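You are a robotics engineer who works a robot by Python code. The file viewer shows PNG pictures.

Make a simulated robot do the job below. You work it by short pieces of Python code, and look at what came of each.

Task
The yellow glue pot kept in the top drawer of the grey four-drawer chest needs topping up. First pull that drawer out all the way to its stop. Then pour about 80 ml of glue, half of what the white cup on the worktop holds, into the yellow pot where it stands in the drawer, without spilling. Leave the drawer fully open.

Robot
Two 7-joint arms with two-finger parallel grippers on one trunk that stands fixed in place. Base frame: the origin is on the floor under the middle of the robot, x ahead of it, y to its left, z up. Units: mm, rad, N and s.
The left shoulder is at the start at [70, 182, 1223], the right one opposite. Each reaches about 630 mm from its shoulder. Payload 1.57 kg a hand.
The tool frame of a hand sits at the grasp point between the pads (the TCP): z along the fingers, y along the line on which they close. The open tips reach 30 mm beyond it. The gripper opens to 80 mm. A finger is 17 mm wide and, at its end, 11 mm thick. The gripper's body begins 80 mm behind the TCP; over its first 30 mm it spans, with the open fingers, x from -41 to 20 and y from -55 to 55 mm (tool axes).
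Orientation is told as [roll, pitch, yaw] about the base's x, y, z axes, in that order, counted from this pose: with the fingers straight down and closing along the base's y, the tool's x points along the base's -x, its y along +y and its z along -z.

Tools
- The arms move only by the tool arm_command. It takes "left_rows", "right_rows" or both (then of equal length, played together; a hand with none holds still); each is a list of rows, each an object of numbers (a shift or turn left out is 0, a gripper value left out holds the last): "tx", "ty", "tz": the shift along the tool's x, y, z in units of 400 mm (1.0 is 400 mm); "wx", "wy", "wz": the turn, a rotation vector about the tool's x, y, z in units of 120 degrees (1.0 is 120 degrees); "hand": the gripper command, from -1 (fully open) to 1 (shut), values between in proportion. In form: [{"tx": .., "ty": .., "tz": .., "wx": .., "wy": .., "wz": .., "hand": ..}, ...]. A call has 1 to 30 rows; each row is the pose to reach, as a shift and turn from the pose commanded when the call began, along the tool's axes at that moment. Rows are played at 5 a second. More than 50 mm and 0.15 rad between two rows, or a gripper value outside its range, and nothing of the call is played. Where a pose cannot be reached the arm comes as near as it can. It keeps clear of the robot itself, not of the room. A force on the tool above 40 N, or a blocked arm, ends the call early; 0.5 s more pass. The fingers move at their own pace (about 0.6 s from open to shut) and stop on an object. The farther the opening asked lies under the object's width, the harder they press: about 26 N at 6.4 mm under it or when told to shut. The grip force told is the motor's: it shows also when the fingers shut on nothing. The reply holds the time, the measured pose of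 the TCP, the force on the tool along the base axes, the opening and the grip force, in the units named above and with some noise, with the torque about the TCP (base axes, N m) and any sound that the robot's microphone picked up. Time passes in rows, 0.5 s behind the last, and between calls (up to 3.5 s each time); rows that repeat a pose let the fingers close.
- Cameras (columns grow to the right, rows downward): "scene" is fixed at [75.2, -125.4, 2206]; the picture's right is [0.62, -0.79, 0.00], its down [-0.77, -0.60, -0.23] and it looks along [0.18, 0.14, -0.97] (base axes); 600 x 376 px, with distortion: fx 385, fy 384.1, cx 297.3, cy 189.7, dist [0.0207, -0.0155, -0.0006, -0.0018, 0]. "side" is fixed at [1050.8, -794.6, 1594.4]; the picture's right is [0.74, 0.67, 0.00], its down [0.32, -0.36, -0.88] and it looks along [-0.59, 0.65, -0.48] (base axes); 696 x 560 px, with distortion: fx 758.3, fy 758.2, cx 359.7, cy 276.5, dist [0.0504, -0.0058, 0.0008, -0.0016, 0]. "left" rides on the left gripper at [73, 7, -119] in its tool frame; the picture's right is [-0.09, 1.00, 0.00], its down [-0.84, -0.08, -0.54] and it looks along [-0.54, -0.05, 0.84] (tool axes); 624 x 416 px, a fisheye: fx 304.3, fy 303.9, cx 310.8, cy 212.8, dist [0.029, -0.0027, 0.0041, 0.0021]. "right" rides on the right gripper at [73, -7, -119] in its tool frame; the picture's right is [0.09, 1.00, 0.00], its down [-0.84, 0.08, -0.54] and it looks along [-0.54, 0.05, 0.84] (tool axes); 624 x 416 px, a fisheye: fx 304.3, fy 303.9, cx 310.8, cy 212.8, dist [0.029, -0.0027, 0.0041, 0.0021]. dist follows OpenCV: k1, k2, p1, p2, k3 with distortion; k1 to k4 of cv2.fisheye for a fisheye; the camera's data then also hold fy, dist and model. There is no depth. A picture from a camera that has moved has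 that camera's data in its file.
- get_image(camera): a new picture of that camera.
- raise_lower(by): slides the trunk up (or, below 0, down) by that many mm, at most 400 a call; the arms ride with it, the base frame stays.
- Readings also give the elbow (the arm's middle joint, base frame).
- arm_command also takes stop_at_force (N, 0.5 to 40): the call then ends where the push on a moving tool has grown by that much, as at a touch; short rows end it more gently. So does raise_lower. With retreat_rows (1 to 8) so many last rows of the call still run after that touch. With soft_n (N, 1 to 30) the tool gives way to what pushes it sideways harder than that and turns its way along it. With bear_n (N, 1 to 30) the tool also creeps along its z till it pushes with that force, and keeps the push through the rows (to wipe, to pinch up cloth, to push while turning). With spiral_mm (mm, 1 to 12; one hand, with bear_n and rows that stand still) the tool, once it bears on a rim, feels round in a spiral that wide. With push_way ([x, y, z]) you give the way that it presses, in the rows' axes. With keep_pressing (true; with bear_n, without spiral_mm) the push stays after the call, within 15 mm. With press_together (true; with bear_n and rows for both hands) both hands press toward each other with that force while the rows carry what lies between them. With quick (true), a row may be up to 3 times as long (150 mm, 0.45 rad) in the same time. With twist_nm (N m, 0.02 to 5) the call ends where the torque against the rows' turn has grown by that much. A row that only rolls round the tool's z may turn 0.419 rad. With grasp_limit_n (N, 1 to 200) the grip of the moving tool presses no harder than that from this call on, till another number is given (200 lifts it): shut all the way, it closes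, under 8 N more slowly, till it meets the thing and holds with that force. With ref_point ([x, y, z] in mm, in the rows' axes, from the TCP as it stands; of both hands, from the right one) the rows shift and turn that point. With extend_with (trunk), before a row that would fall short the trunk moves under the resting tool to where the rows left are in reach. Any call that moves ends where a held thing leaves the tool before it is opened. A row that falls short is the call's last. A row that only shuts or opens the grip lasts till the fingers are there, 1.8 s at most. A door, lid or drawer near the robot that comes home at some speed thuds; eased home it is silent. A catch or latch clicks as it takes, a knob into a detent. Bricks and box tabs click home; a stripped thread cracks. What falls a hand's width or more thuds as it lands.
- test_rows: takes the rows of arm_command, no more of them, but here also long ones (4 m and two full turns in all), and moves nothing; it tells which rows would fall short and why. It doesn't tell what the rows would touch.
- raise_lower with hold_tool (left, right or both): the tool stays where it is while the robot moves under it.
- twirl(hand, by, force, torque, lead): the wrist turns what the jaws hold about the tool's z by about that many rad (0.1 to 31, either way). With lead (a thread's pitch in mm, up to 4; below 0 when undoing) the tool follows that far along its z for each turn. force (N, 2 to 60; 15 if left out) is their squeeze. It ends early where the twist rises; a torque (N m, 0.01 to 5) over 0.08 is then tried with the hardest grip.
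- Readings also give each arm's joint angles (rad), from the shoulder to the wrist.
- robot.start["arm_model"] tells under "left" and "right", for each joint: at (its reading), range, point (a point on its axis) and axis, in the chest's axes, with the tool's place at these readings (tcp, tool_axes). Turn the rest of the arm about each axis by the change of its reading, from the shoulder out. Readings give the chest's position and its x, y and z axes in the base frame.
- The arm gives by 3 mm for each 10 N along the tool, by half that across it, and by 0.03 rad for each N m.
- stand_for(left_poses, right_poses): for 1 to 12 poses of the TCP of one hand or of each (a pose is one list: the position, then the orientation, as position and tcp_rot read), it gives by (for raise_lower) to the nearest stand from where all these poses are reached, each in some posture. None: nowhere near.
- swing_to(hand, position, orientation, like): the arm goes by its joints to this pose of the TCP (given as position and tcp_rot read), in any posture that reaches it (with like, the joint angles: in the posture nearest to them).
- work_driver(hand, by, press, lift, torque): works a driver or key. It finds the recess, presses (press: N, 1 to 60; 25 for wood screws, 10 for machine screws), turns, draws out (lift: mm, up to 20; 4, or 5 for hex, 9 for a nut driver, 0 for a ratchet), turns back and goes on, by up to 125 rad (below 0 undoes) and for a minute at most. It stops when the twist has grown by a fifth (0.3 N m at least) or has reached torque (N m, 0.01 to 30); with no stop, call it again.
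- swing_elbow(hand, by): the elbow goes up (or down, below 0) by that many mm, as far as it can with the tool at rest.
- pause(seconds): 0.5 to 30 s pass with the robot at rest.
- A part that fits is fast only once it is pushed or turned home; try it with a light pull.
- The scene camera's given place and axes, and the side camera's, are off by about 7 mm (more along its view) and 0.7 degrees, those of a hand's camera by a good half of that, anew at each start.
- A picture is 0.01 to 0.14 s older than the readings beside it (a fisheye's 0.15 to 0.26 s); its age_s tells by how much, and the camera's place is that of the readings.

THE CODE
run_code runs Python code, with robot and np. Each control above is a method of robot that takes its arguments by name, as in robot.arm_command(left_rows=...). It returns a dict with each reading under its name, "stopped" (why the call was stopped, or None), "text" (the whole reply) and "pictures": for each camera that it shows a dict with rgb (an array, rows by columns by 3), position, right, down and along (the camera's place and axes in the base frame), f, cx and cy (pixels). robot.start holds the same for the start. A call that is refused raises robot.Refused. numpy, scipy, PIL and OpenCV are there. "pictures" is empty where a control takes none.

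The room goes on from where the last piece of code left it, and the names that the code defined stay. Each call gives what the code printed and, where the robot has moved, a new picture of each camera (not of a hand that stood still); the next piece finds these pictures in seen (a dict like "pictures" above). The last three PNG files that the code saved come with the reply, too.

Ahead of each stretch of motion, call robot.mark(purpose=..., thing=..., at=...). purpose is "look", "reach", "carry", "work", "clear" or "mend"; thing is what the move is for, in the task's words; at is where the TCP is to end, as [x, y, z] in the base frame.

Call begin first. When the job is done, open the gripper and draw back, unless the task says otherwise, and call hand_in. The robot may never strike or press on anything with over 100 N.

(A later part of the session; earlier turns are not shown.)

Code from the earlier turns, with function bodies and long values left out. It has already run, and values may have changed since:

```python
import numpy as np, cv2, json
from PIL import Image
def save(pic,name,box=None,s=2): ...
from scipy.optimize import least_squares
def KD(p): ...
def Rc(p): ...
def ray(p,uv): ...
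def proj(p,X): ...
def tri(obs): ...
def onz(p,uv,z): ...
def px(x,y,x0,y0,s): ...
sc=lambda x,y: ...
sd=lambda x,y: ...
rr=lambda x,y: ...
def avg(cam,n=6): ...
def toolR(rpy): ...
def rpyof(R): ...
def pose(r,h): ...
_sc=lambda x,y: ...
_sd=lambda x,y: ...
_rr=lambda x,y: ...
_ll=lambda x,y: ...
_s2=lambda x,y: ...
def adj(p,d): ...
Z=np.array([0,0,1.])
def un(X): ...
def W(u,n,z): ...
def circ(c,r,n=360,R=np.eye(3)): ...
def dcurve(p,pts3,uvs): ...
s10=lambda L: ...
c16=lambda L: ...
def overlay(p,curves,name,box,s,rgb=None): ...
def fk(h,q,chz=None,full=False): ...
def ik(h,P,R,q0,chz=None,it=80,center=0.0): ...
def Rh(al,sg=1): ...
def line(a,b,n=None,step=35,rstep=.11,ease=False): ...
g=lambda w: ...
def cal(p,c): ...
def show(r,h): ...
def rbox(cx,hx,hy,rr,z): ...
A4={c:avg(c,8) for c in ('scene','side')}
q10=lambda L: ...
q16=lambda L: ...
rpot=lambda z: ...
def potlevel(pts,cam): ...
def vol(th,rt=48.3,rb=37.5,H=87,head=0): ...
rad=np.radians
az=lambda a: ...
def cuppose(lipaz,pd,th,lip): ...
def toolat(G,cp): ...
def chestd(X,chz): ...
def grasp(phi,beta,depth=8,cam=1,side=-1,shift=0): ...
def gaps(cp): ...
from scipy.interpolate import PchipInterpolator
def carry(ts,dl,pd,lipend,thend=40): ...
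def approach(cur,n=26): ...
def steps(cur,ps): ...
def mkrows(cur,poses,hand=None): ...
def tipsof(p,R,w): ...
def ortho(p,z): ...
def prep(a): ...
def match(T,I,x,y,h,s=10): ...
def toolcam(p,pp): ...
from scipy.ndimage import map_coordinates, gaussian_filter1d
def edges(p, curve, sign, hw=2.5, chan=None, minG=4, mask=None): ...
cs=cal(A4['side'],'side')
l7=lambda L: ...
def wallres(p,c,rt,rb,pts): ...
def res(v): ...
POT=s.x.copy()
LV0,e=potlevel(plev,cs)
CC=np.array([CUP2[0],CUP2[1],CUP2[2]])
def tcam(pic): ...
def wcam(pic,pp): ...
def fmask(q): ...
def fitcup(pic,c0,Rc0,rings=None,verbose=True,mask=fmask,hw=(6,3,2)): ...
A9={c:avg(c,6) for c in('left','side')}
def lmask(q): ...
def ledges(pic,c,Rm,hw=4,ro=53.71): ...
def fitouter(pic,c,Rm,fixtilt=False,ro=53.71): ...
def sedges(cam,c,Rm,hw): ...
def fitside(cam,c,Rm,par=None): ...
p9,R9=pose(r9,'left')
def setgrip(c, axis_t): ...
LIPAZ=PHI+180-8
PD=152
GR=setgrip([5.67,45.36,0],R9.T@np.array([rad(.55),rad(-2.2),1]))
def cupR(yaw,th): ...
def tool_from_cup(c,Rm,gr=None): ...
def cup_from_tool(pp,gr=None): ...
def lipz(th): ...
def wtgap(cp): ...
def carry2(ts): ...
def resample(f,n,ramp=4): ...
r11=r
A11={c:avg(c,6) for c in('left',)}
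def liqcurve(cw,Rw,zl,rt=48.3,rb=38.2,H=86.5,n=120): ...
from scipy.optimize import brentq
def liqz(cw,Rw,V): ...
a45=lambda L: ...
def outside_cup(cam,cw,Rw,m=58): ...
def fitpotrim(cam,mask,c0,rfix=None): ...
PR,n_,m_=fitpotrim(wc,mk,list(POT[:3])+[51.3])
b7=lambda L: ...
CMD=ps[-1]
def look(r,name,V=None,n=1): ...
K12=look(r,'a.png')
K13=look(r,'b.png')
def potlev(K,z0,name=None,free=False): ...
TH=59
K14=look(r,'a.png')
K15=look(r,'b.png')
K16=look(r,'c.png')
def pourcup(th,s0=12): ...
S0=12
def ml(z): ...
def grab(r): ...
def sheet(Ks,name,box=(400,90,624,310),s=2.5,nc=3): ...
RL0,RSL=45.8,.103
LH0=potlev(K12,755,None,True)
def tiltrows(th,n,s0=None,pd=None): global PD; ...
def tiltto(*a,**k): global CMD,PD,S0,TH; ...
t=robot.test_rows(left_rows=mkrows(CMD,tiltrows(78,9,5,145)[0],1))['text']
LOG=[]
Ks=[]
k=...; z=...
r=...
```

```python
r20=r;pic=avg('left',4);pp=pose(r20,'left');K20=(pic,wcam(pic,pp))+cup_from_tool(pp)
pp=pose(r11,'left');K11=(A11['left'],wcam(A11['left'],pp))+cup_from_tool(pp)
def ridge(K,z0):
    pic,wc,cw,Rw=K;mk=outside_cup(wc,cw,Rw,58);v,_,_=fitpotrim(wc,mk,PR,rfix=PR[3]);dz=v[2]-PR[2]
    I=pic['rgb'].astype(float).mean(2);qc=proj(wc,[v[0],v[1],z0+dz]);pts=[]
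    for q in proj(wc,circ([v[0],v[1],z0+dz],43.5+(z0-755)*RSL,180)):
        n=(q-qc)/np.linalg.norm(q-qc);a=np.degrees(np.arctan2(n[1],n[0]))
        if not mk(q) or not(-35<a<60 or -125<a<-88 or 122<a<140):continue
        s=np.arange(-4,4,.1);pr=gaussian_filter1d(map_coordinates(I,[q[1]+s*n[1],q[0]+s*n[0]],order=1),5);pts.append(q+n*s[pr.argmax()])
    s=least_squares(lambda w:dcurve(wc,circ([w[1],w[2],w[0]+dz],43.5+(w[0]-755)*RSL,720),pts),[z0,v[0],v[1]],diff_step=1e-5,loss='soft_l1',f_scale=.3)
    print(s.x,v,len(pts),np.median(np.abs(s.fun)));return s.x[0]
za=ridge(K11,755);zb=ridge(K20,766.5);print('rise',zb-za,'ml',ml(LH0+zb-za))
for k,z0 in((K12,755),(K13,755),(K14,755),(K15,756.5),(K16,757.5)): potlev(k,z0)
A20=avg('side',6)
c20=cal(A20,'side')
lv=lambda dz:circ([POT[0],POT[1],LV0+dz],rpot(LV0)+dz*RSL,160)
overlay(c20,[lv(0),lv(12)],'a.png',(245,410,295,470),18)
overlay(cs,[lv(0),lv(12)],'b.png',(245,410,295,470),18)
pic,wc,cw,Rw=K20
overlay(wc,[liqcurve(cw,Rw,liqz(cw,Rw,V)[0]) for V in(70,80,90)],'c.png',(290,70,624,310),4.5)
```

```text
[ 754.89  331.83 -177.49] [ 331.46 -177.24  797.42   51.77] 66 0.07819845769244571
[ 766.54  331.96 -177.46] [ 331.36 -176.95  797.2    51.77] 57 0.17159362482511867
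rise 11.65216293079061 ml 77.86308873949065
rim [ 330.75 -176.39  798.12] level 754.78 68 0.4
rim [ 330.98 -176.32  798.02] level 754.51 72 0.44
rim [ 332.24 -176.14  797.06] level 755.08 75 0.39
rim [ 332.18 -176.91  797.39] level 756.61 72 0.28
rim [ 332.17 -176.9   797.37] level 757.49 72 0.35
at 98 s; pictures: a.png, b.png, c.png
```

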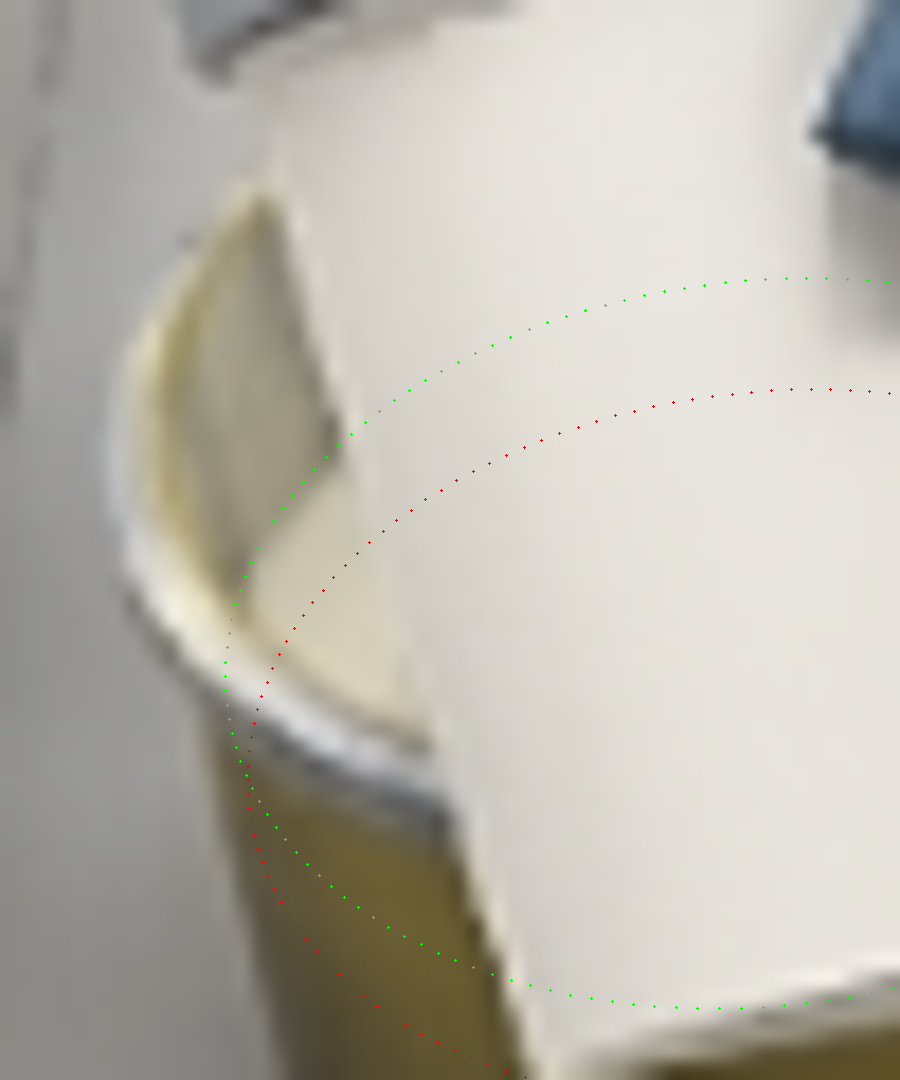

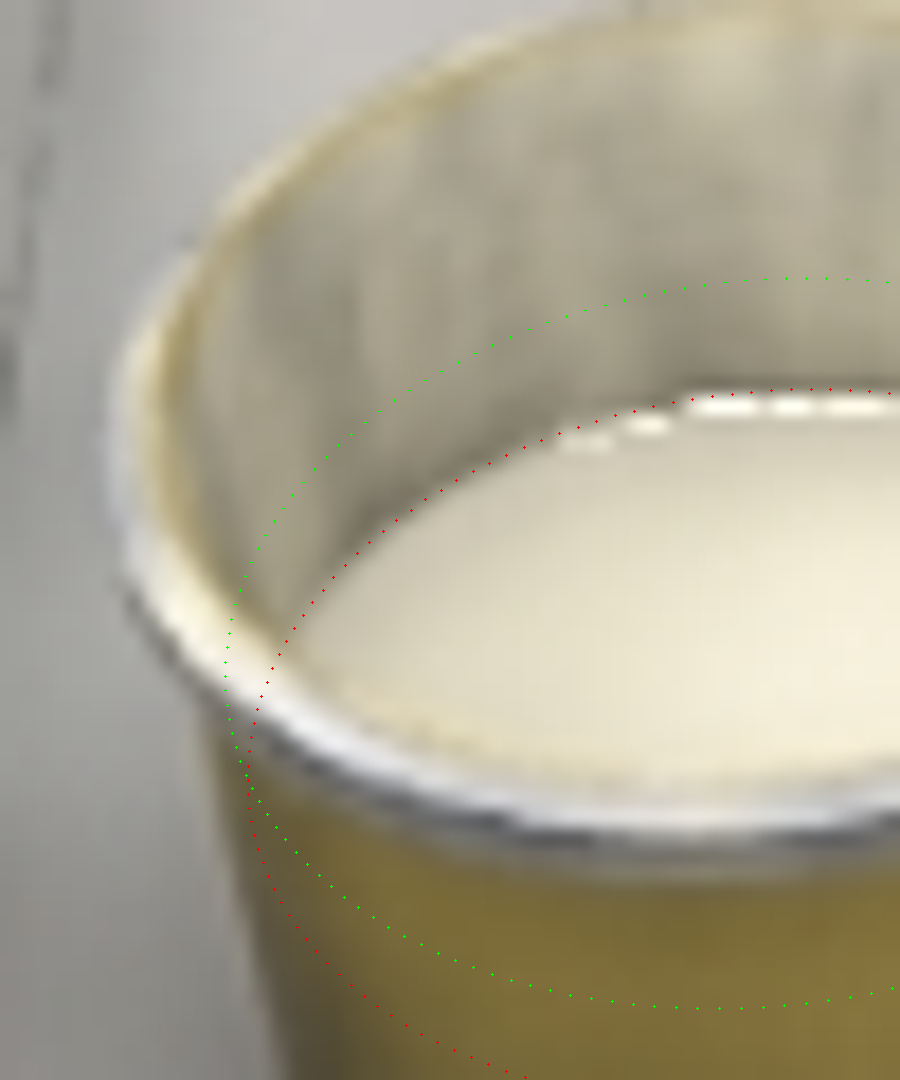

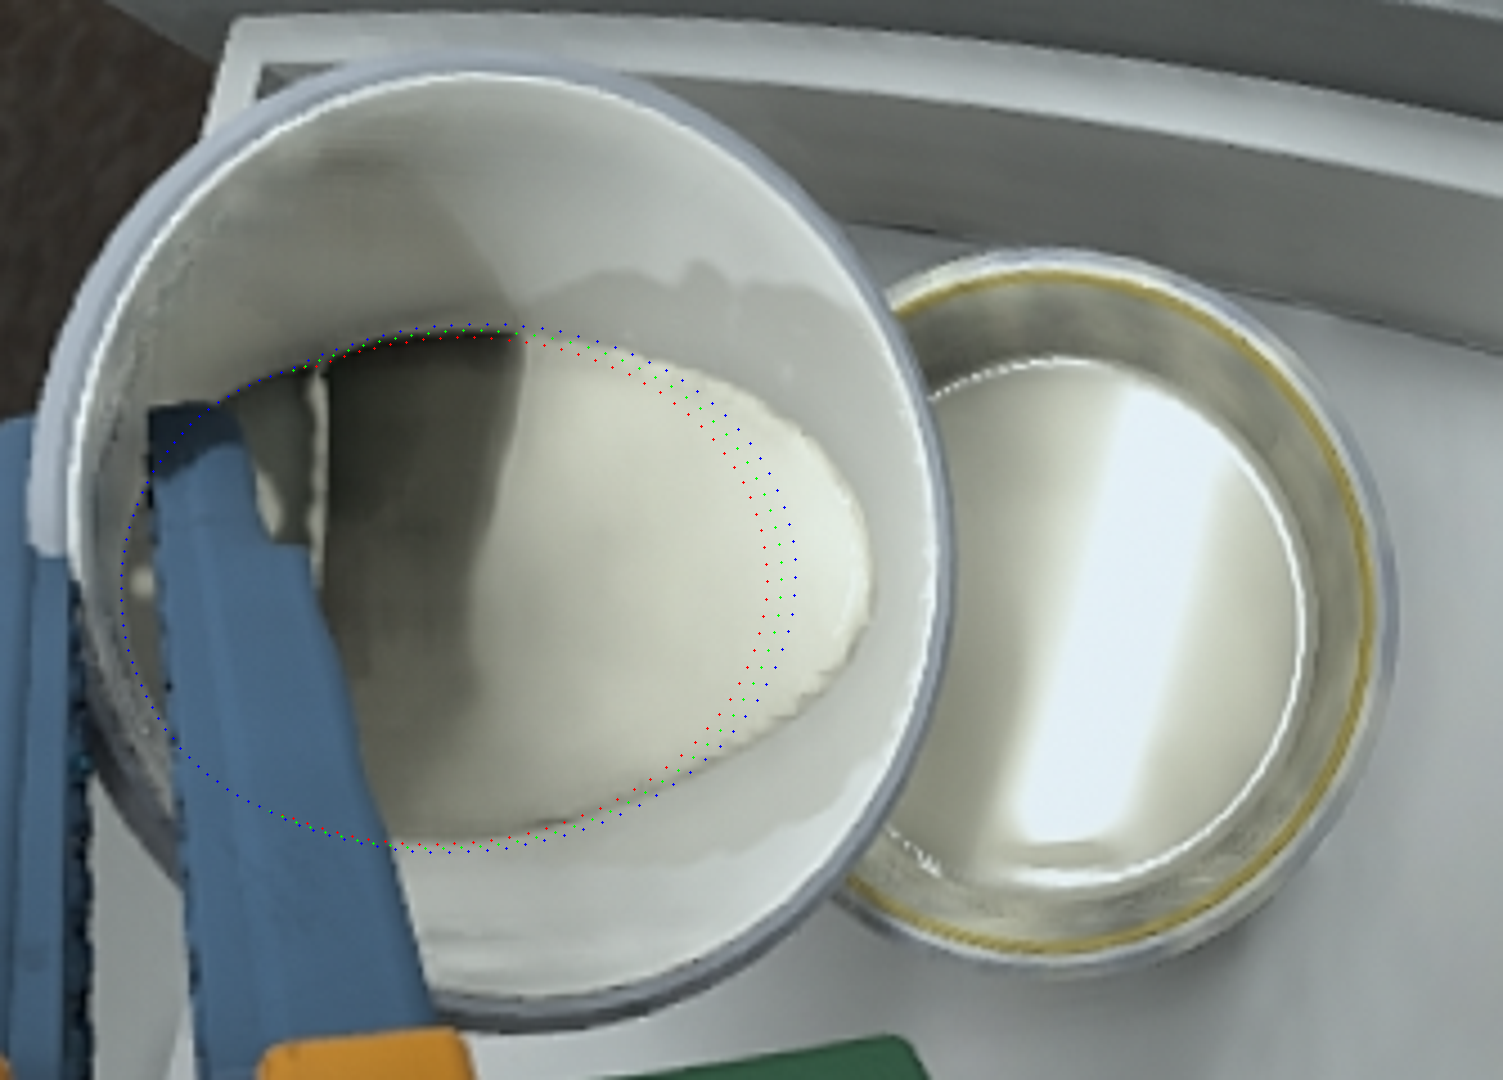

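```python
c0,_=cup_from_tool(CMD)
def back(ts):
    k=[0,.2,.42,.64,.85,.94,1]
    Cs=PchipInterpolator(k,np.array([c0,[390,-140,945],[442,25,995],[500,225,1006],[537,365,1002],CC+[-1,-3,25],CC+[0,0,7]]))
    Y=PchipInterpolator(k,[PD,165,203,255,LIPAZ-3,LIPAZ,LIPAZ]);T=PchipInterpolator(k,[TH,24,4,0,0,0,0])
    return [(Cs(t),cupR(float(Y(t)),float(T(t)))) for t in ts]
cps=resample(back,30);ps=[tool_from_cup(*c) for c in cps]
rows=mkrows(CMD,ps,1);st=steps(CMD,ps);t=robot.test_rows(left_rows=rows)['text']
mg=[round(min(min(gaps(c)),min(wtgap(c)))) for c in cps];print(st,t,mg)
PLACE=tool_from_cup(CC,cupR(LIPAZ,0))
if t.startswith('every') and st[1]<.145 and min(mg[:-4])>12:
    robot.mark(purpose='carry',thing='white cup',at=PLACE[0].tolist())
    r=robot.arm_command(left_rows=rows);CMD=ps[-1];show(r,'left');r21=r
    cw,Rw=cup_from_tool(pose(r,'left'));print(cw-CC,np.degrees(Rw[:2,2]))
```

```text
(np.float64(28.2), 0.119) every row is in reach [16, 19, 22, 33, 45, 58, 72, 87, 104, 102, 85, 68, 53, 43, 41, 42, 43, 44, 45, 46, 46, 33, 23, 23, 33, 43, 38, 26, 14, 7]
stopped None
time_s: 105.1
left_position: [521.8, 432.1, 959.0]
left_tcp_rot: [0.128, 0.608, -2.589]
left_ft_force: [0.1, -1.3, -1.5]
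left_moment: [0.08, 0.02, 0.04]
left_grip_width: 6.9
left_finger_force: 26.0
left_joint angles: [1.429, 0.953, -1.038, 0.902, -2.03, 1.23, 0.396]
left_elbow: [211.4, 348.2, 1081.7]
left joints allow a turn about the tool's z of: [3.316, -2.618]
chest position: [2.6, 1.1, 1092.8]
un [ 63.43 674.51 959.  ] F [ 0.99 -0.85 -1.5 ]
[1.33 0.34 6.95] [0.24 0.01]
at 105 s; pictures: scene, left, side
```

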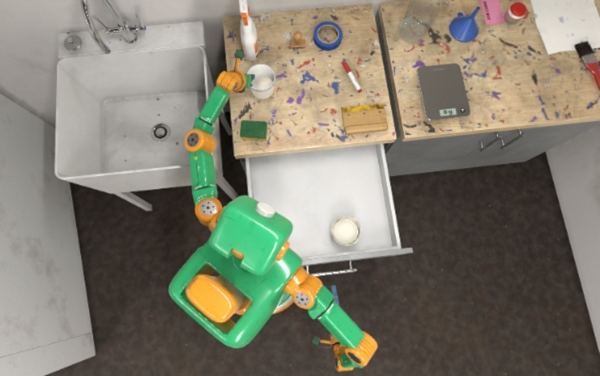

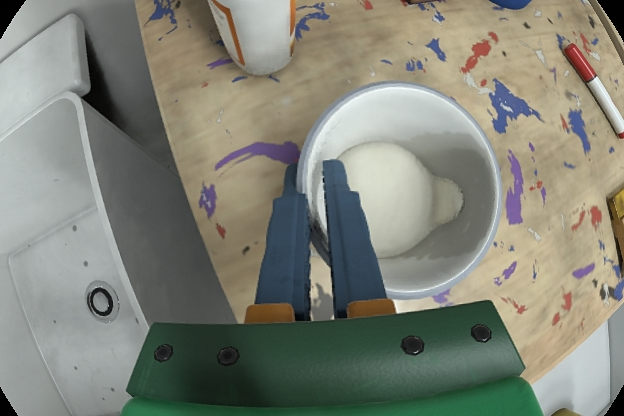

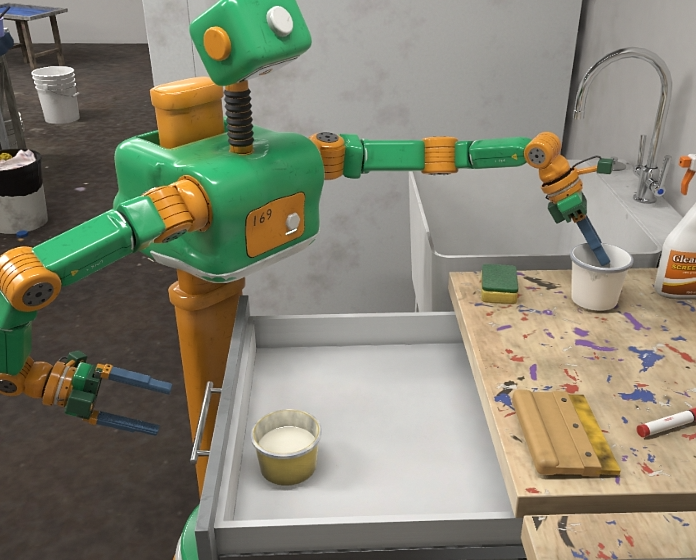

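```python
A21=avg('side',6);c21=cal(A21,'side')
def sidelev(cam,z0):
    z=z0;rz=lambda z:45.5+(z-757)*RSL
    for hw in(2,1.2):
        qc=proj(cam,[POT[0],POT[1],z])
        e=edges(cam,circ([POT[0],POT[1],z],rz(z),200),-1,hw,mask=lambda q:q[1]<qc[1]-10 and abs(q[0]-qc[0])>12,minG=3)
        z=least_squares(lambda w:dcurve(cam,circ([POT[0],POT[1],w[0]],rz(w[0]),720),e),[z],diff_step=1e-5,loss='soft_l1',f_scale=.2).x[0]
    return z,len(e)
a=sidelev(cs,757);b=sidelev(c21,768.5);print(a,b,b[0]-a[0],ml(LH0+b[0]-a[0]))
im=np.hstack([np.array(Image.fromarray(x['rgb']).crop((230,385,370,520)).resize((840,810),Image.BICUBIC)) for x in(A4['side'],A21)]);Image.fromarray(im).save('a.png')
```

```text
(np.float64(756.6020084652673), 38) (np.float64(767.5342968662741), 38) 10.932288401006758 72.93528105649727
at 105 s; pictures: a.png
```

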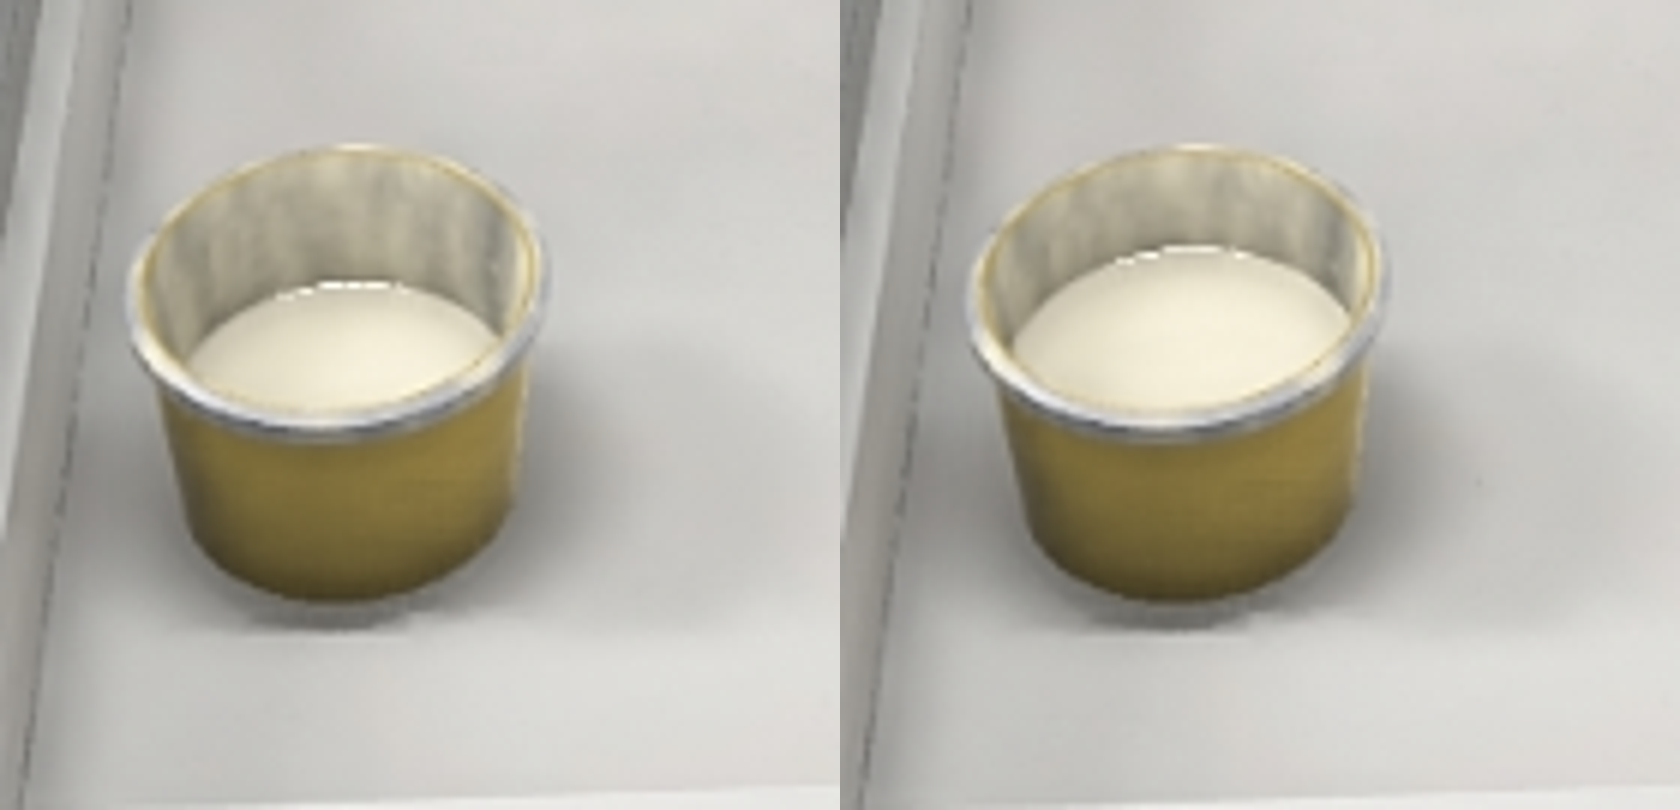

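```python
robot.mark(purpose='carry',thing='white cup',at=PLACE[0].tolist())
ps=[(CMD[0]-Z*d,CMD[1]) for d in(2,4,5.5,7,8,9,10)]
r=robot.arm_command(left_rows=mkrows(CMD,ps,1),stop_at_force=3);show(r,'left');r22=r
cw,Rw=cup_from_tool(pose(r,'left'));print(cw-CC,np.degrees(Rw[:2,2]))
A22=avg('left',4);tc=tcam(A22)
def dep(V): return brentq(lambda h:np.pi*h/3*(38.2**2+38.2*(38.2+h*.1168)+(38.2+h*.1168)**2)/1000-V,0,80)
overlay(tc,[circ(GR[0]-GR[1][:,2]*(86.5-dep(V)),38.2+dep(V)*.1168,90,GR[1]) for V in(80,160)],'a.png',(310,110,480,280),6)
overlay(tcam(A9['left']),[circ(GR[0]-GR[1][:,2]*(86.5-dep(V)),38.2+dep(V)*.1168,90,R9.T) for V in(80,160)],'b.png',(310,110,480,280),6)
```

```text
stopped stopped in row 7 (left hand): the force on the tool changed by as much as was asked; the commanded pose now lies on the row's line, as far along as the tool got
time_s: 107.1
left_position: [519.1, 431.1, 951.3]
left_tcp_rot: [0.13, 0.606, -2.588]
left_ft_force: [0.1, -0.5, 0.5]
left_moment: [-0.02, 0.04, -0.01]
left_grip_width: 6.9
left_finger_force: 25.9
left_joint angles: [1.401, 0.97, -1.037, 0.929, -2.023, 1.216, 0.412]
left_elbow: [207.6, 354.8, 1079.0]
left joints allow a turn about the tool's z of: [3.316, -2.618]
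chest position: [2.3, -0.4, 1092.3]
stopped in row 7 (left hand): the force on the tool changed by as much as was asked; the commanded pose now lies on the row's line, as far along as the tool got
un [ 62.23 671.89 951.3 ] F [ 0.42 -0.28  0.5 ]
[-1.37 -0.64 -0.68] [0.28 0.15]
at 107 s; pictures: scene, left, side, a.png, b.png
```

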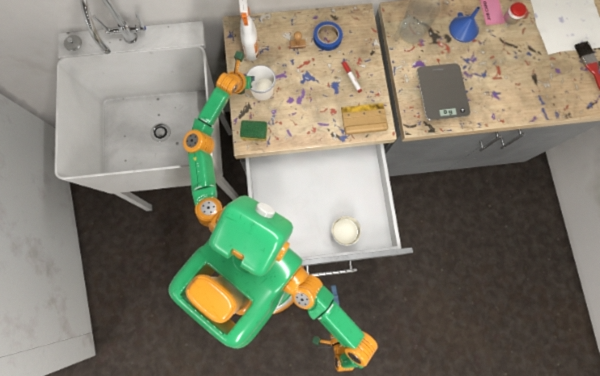

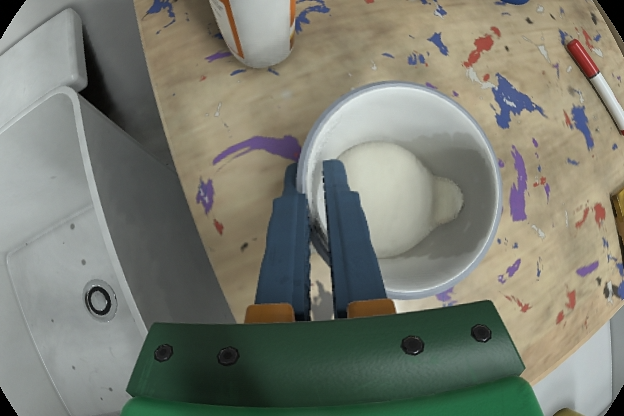

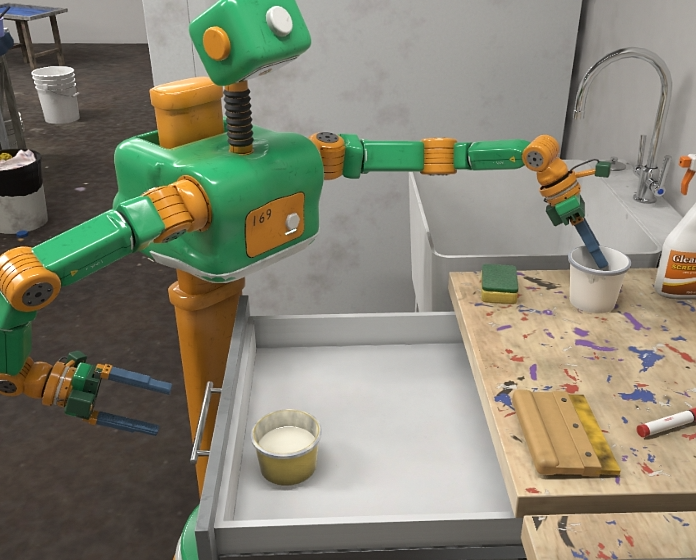

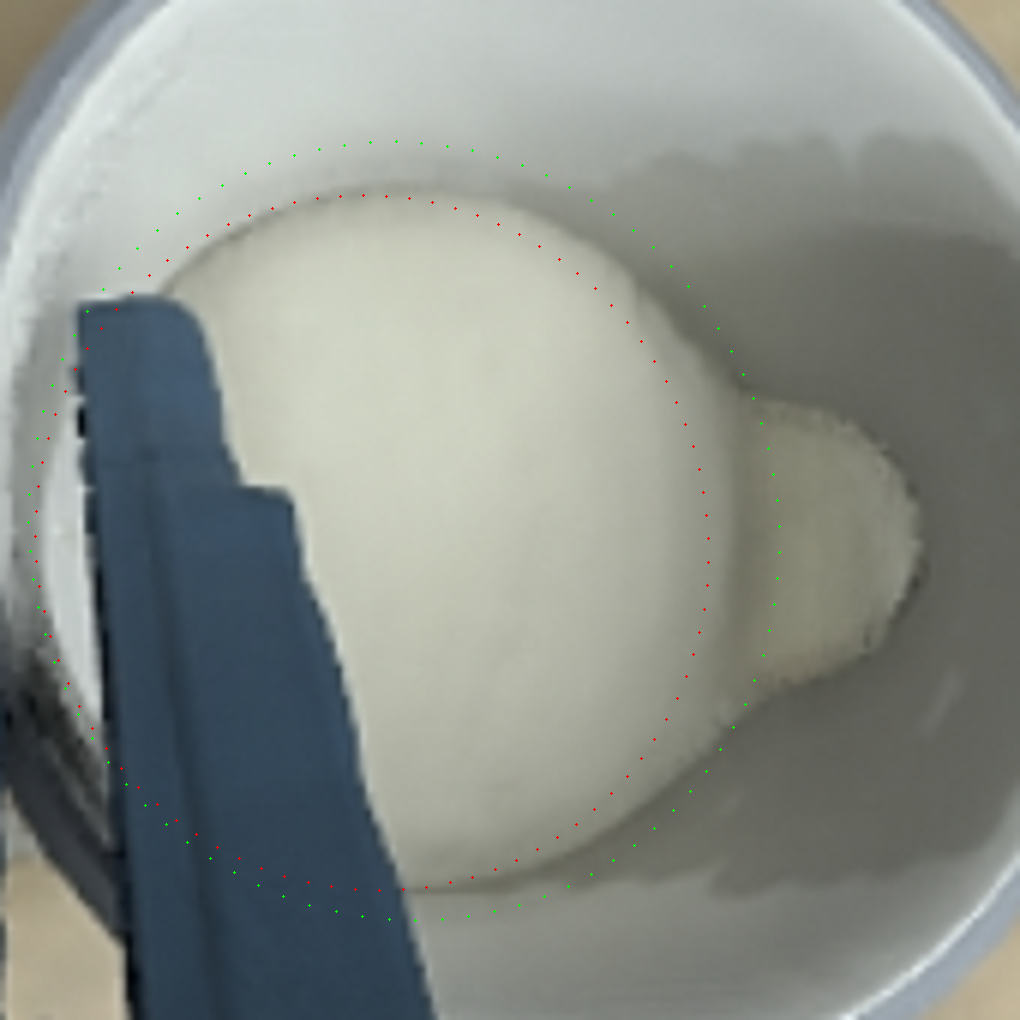

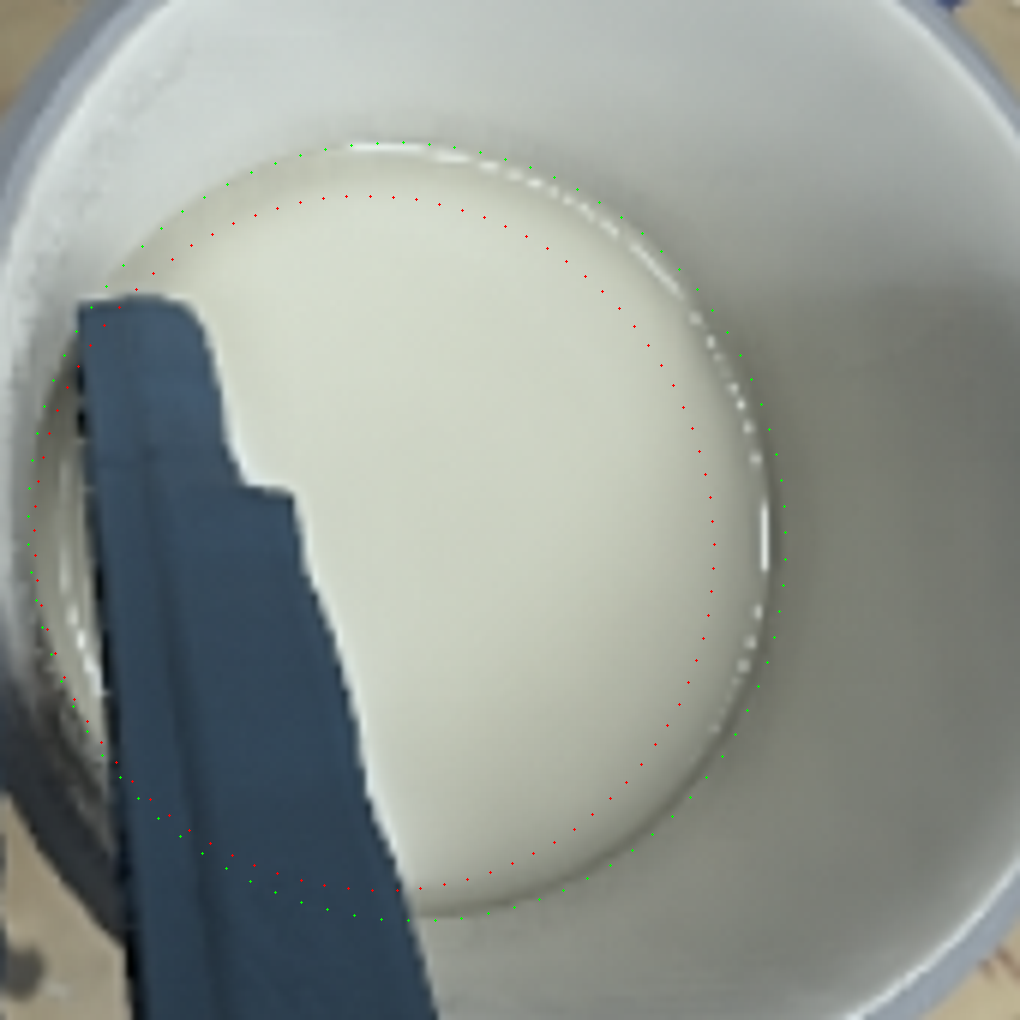

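```python
cur=pose(r,'left')
d=[0,0,6,18,36,58,82,104,120,128]
ps=[(cur[0]-cur[1][:,2]*x+Z*x*.1,cur[1]) for x in d]
rows=mkrows(cur,ps,[g(20),g(22),g(22),g(24),g(26),g(32),g(50),-1,-1,-1])
t=robot.test_rows(left_rows=rows)['text'];print(t)
if t.startswith('every'):
    robot.mark(purpose='clear',thing='white cup',at=ps[-1][0].tolist())
    r=robot.arm_command(left_rows=rows);show(r,'left')
    E={c:avg(c,4) for c in('side','right')}
    overlay(cal(E['side'],'side'),[circ(CC,49.67,60),circ(POT[:3],POT[3],60),np.array([W(u,408.7-446.2,761.5) for u in np.linspace(179.5,379.5,21)])],'a.png',(170,220,696,560),3)
    dd=np.abs(E['side']['rgb'].astype(float)-A4['side']['rgb']).mean(2);Image.fromarray(np.clip(dd*5,0,255).astype(np.uint8)).resize((1392,1120)).save('b.png')
```

```text
every row is in reach
stopped None
time_s: 109.9
left_position: [450.4, 407.4, 1069.0]
left_tcp_rot: [0.128, 0.606, -2.589]
left_ft_force: [0.6, 0.0, -0.6]
left_moment: [-0.04, 0.02, 0.0]
left_grip_width: 80.2
left_finger_force: 0.0
left_joint angles: [1.658, 1.145, -0.951, 1.353, -1.99, 1.696, 0.564]
left_elbow: [176.2, 370.1, 1114.8]
left joints allow a turn about the tool's z of: [3.491, -2.443]
chest position: [2.1, -0.1, 1092.3]
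un [  30.41  606.56 1069.  ] F [ 0.42  0.42 -0.6 ]
at 110 s; pictures: scene, left, side, a.png, b.png
```

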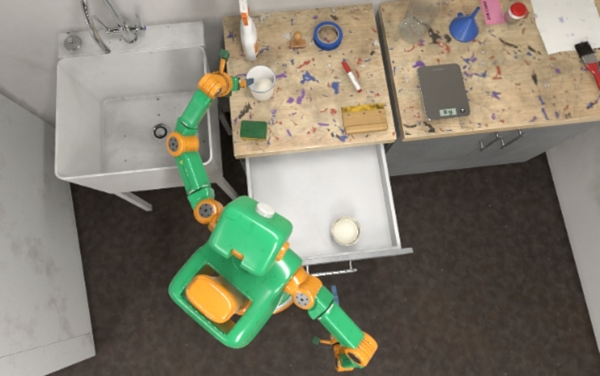

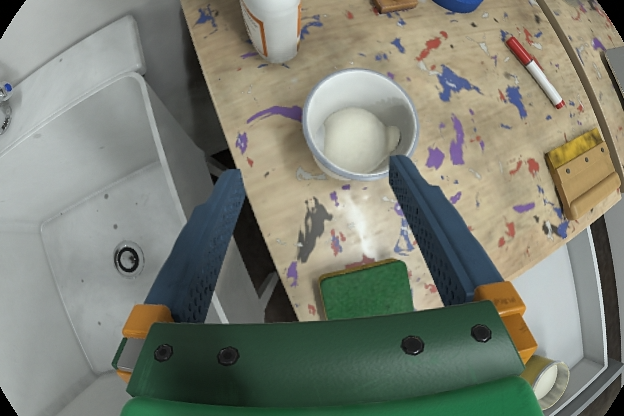

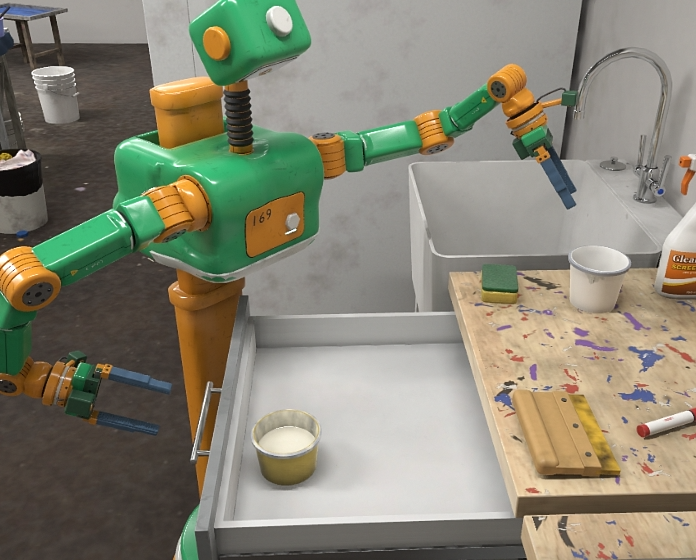

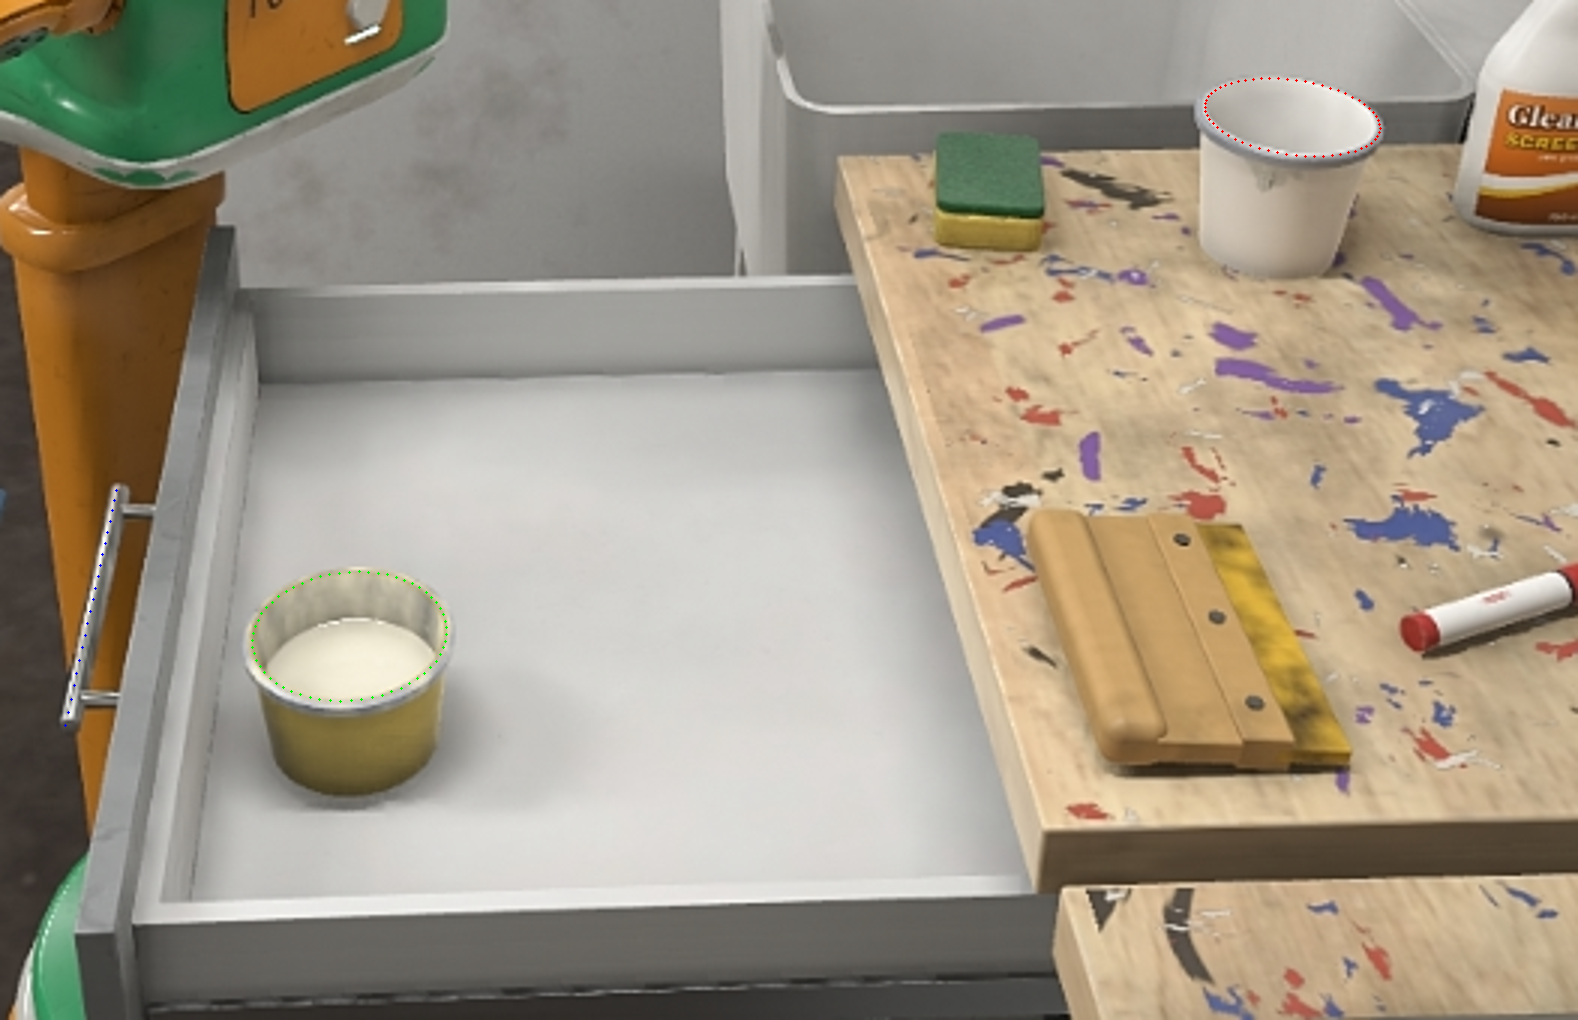

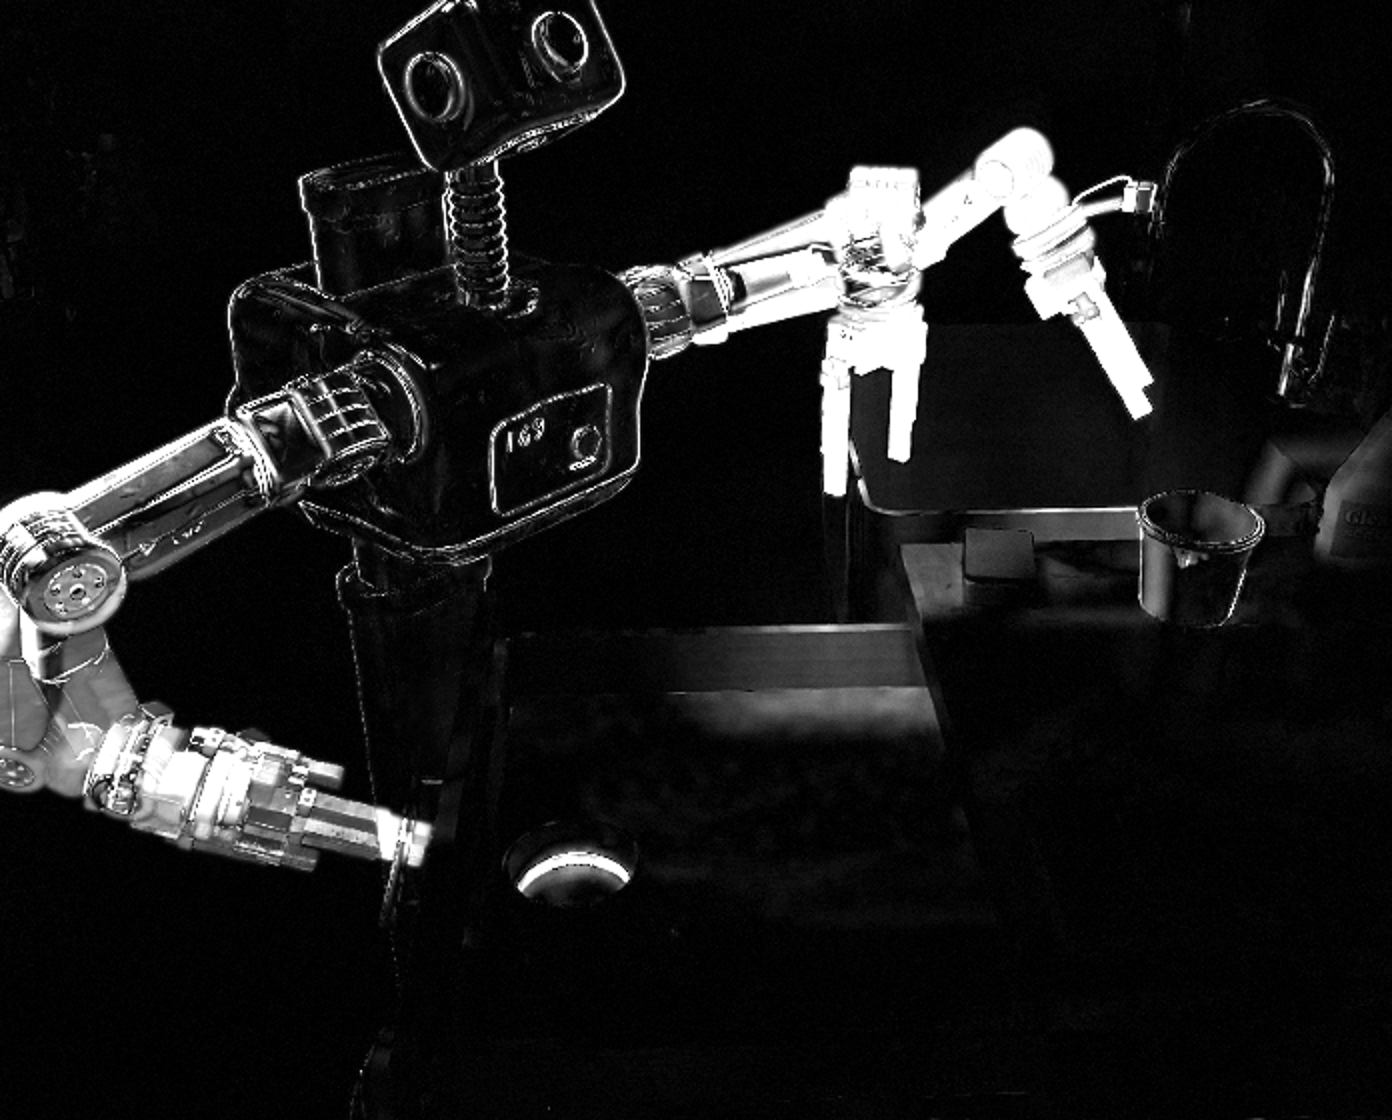

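Request:
hand_in()

```text
Handed in.
```

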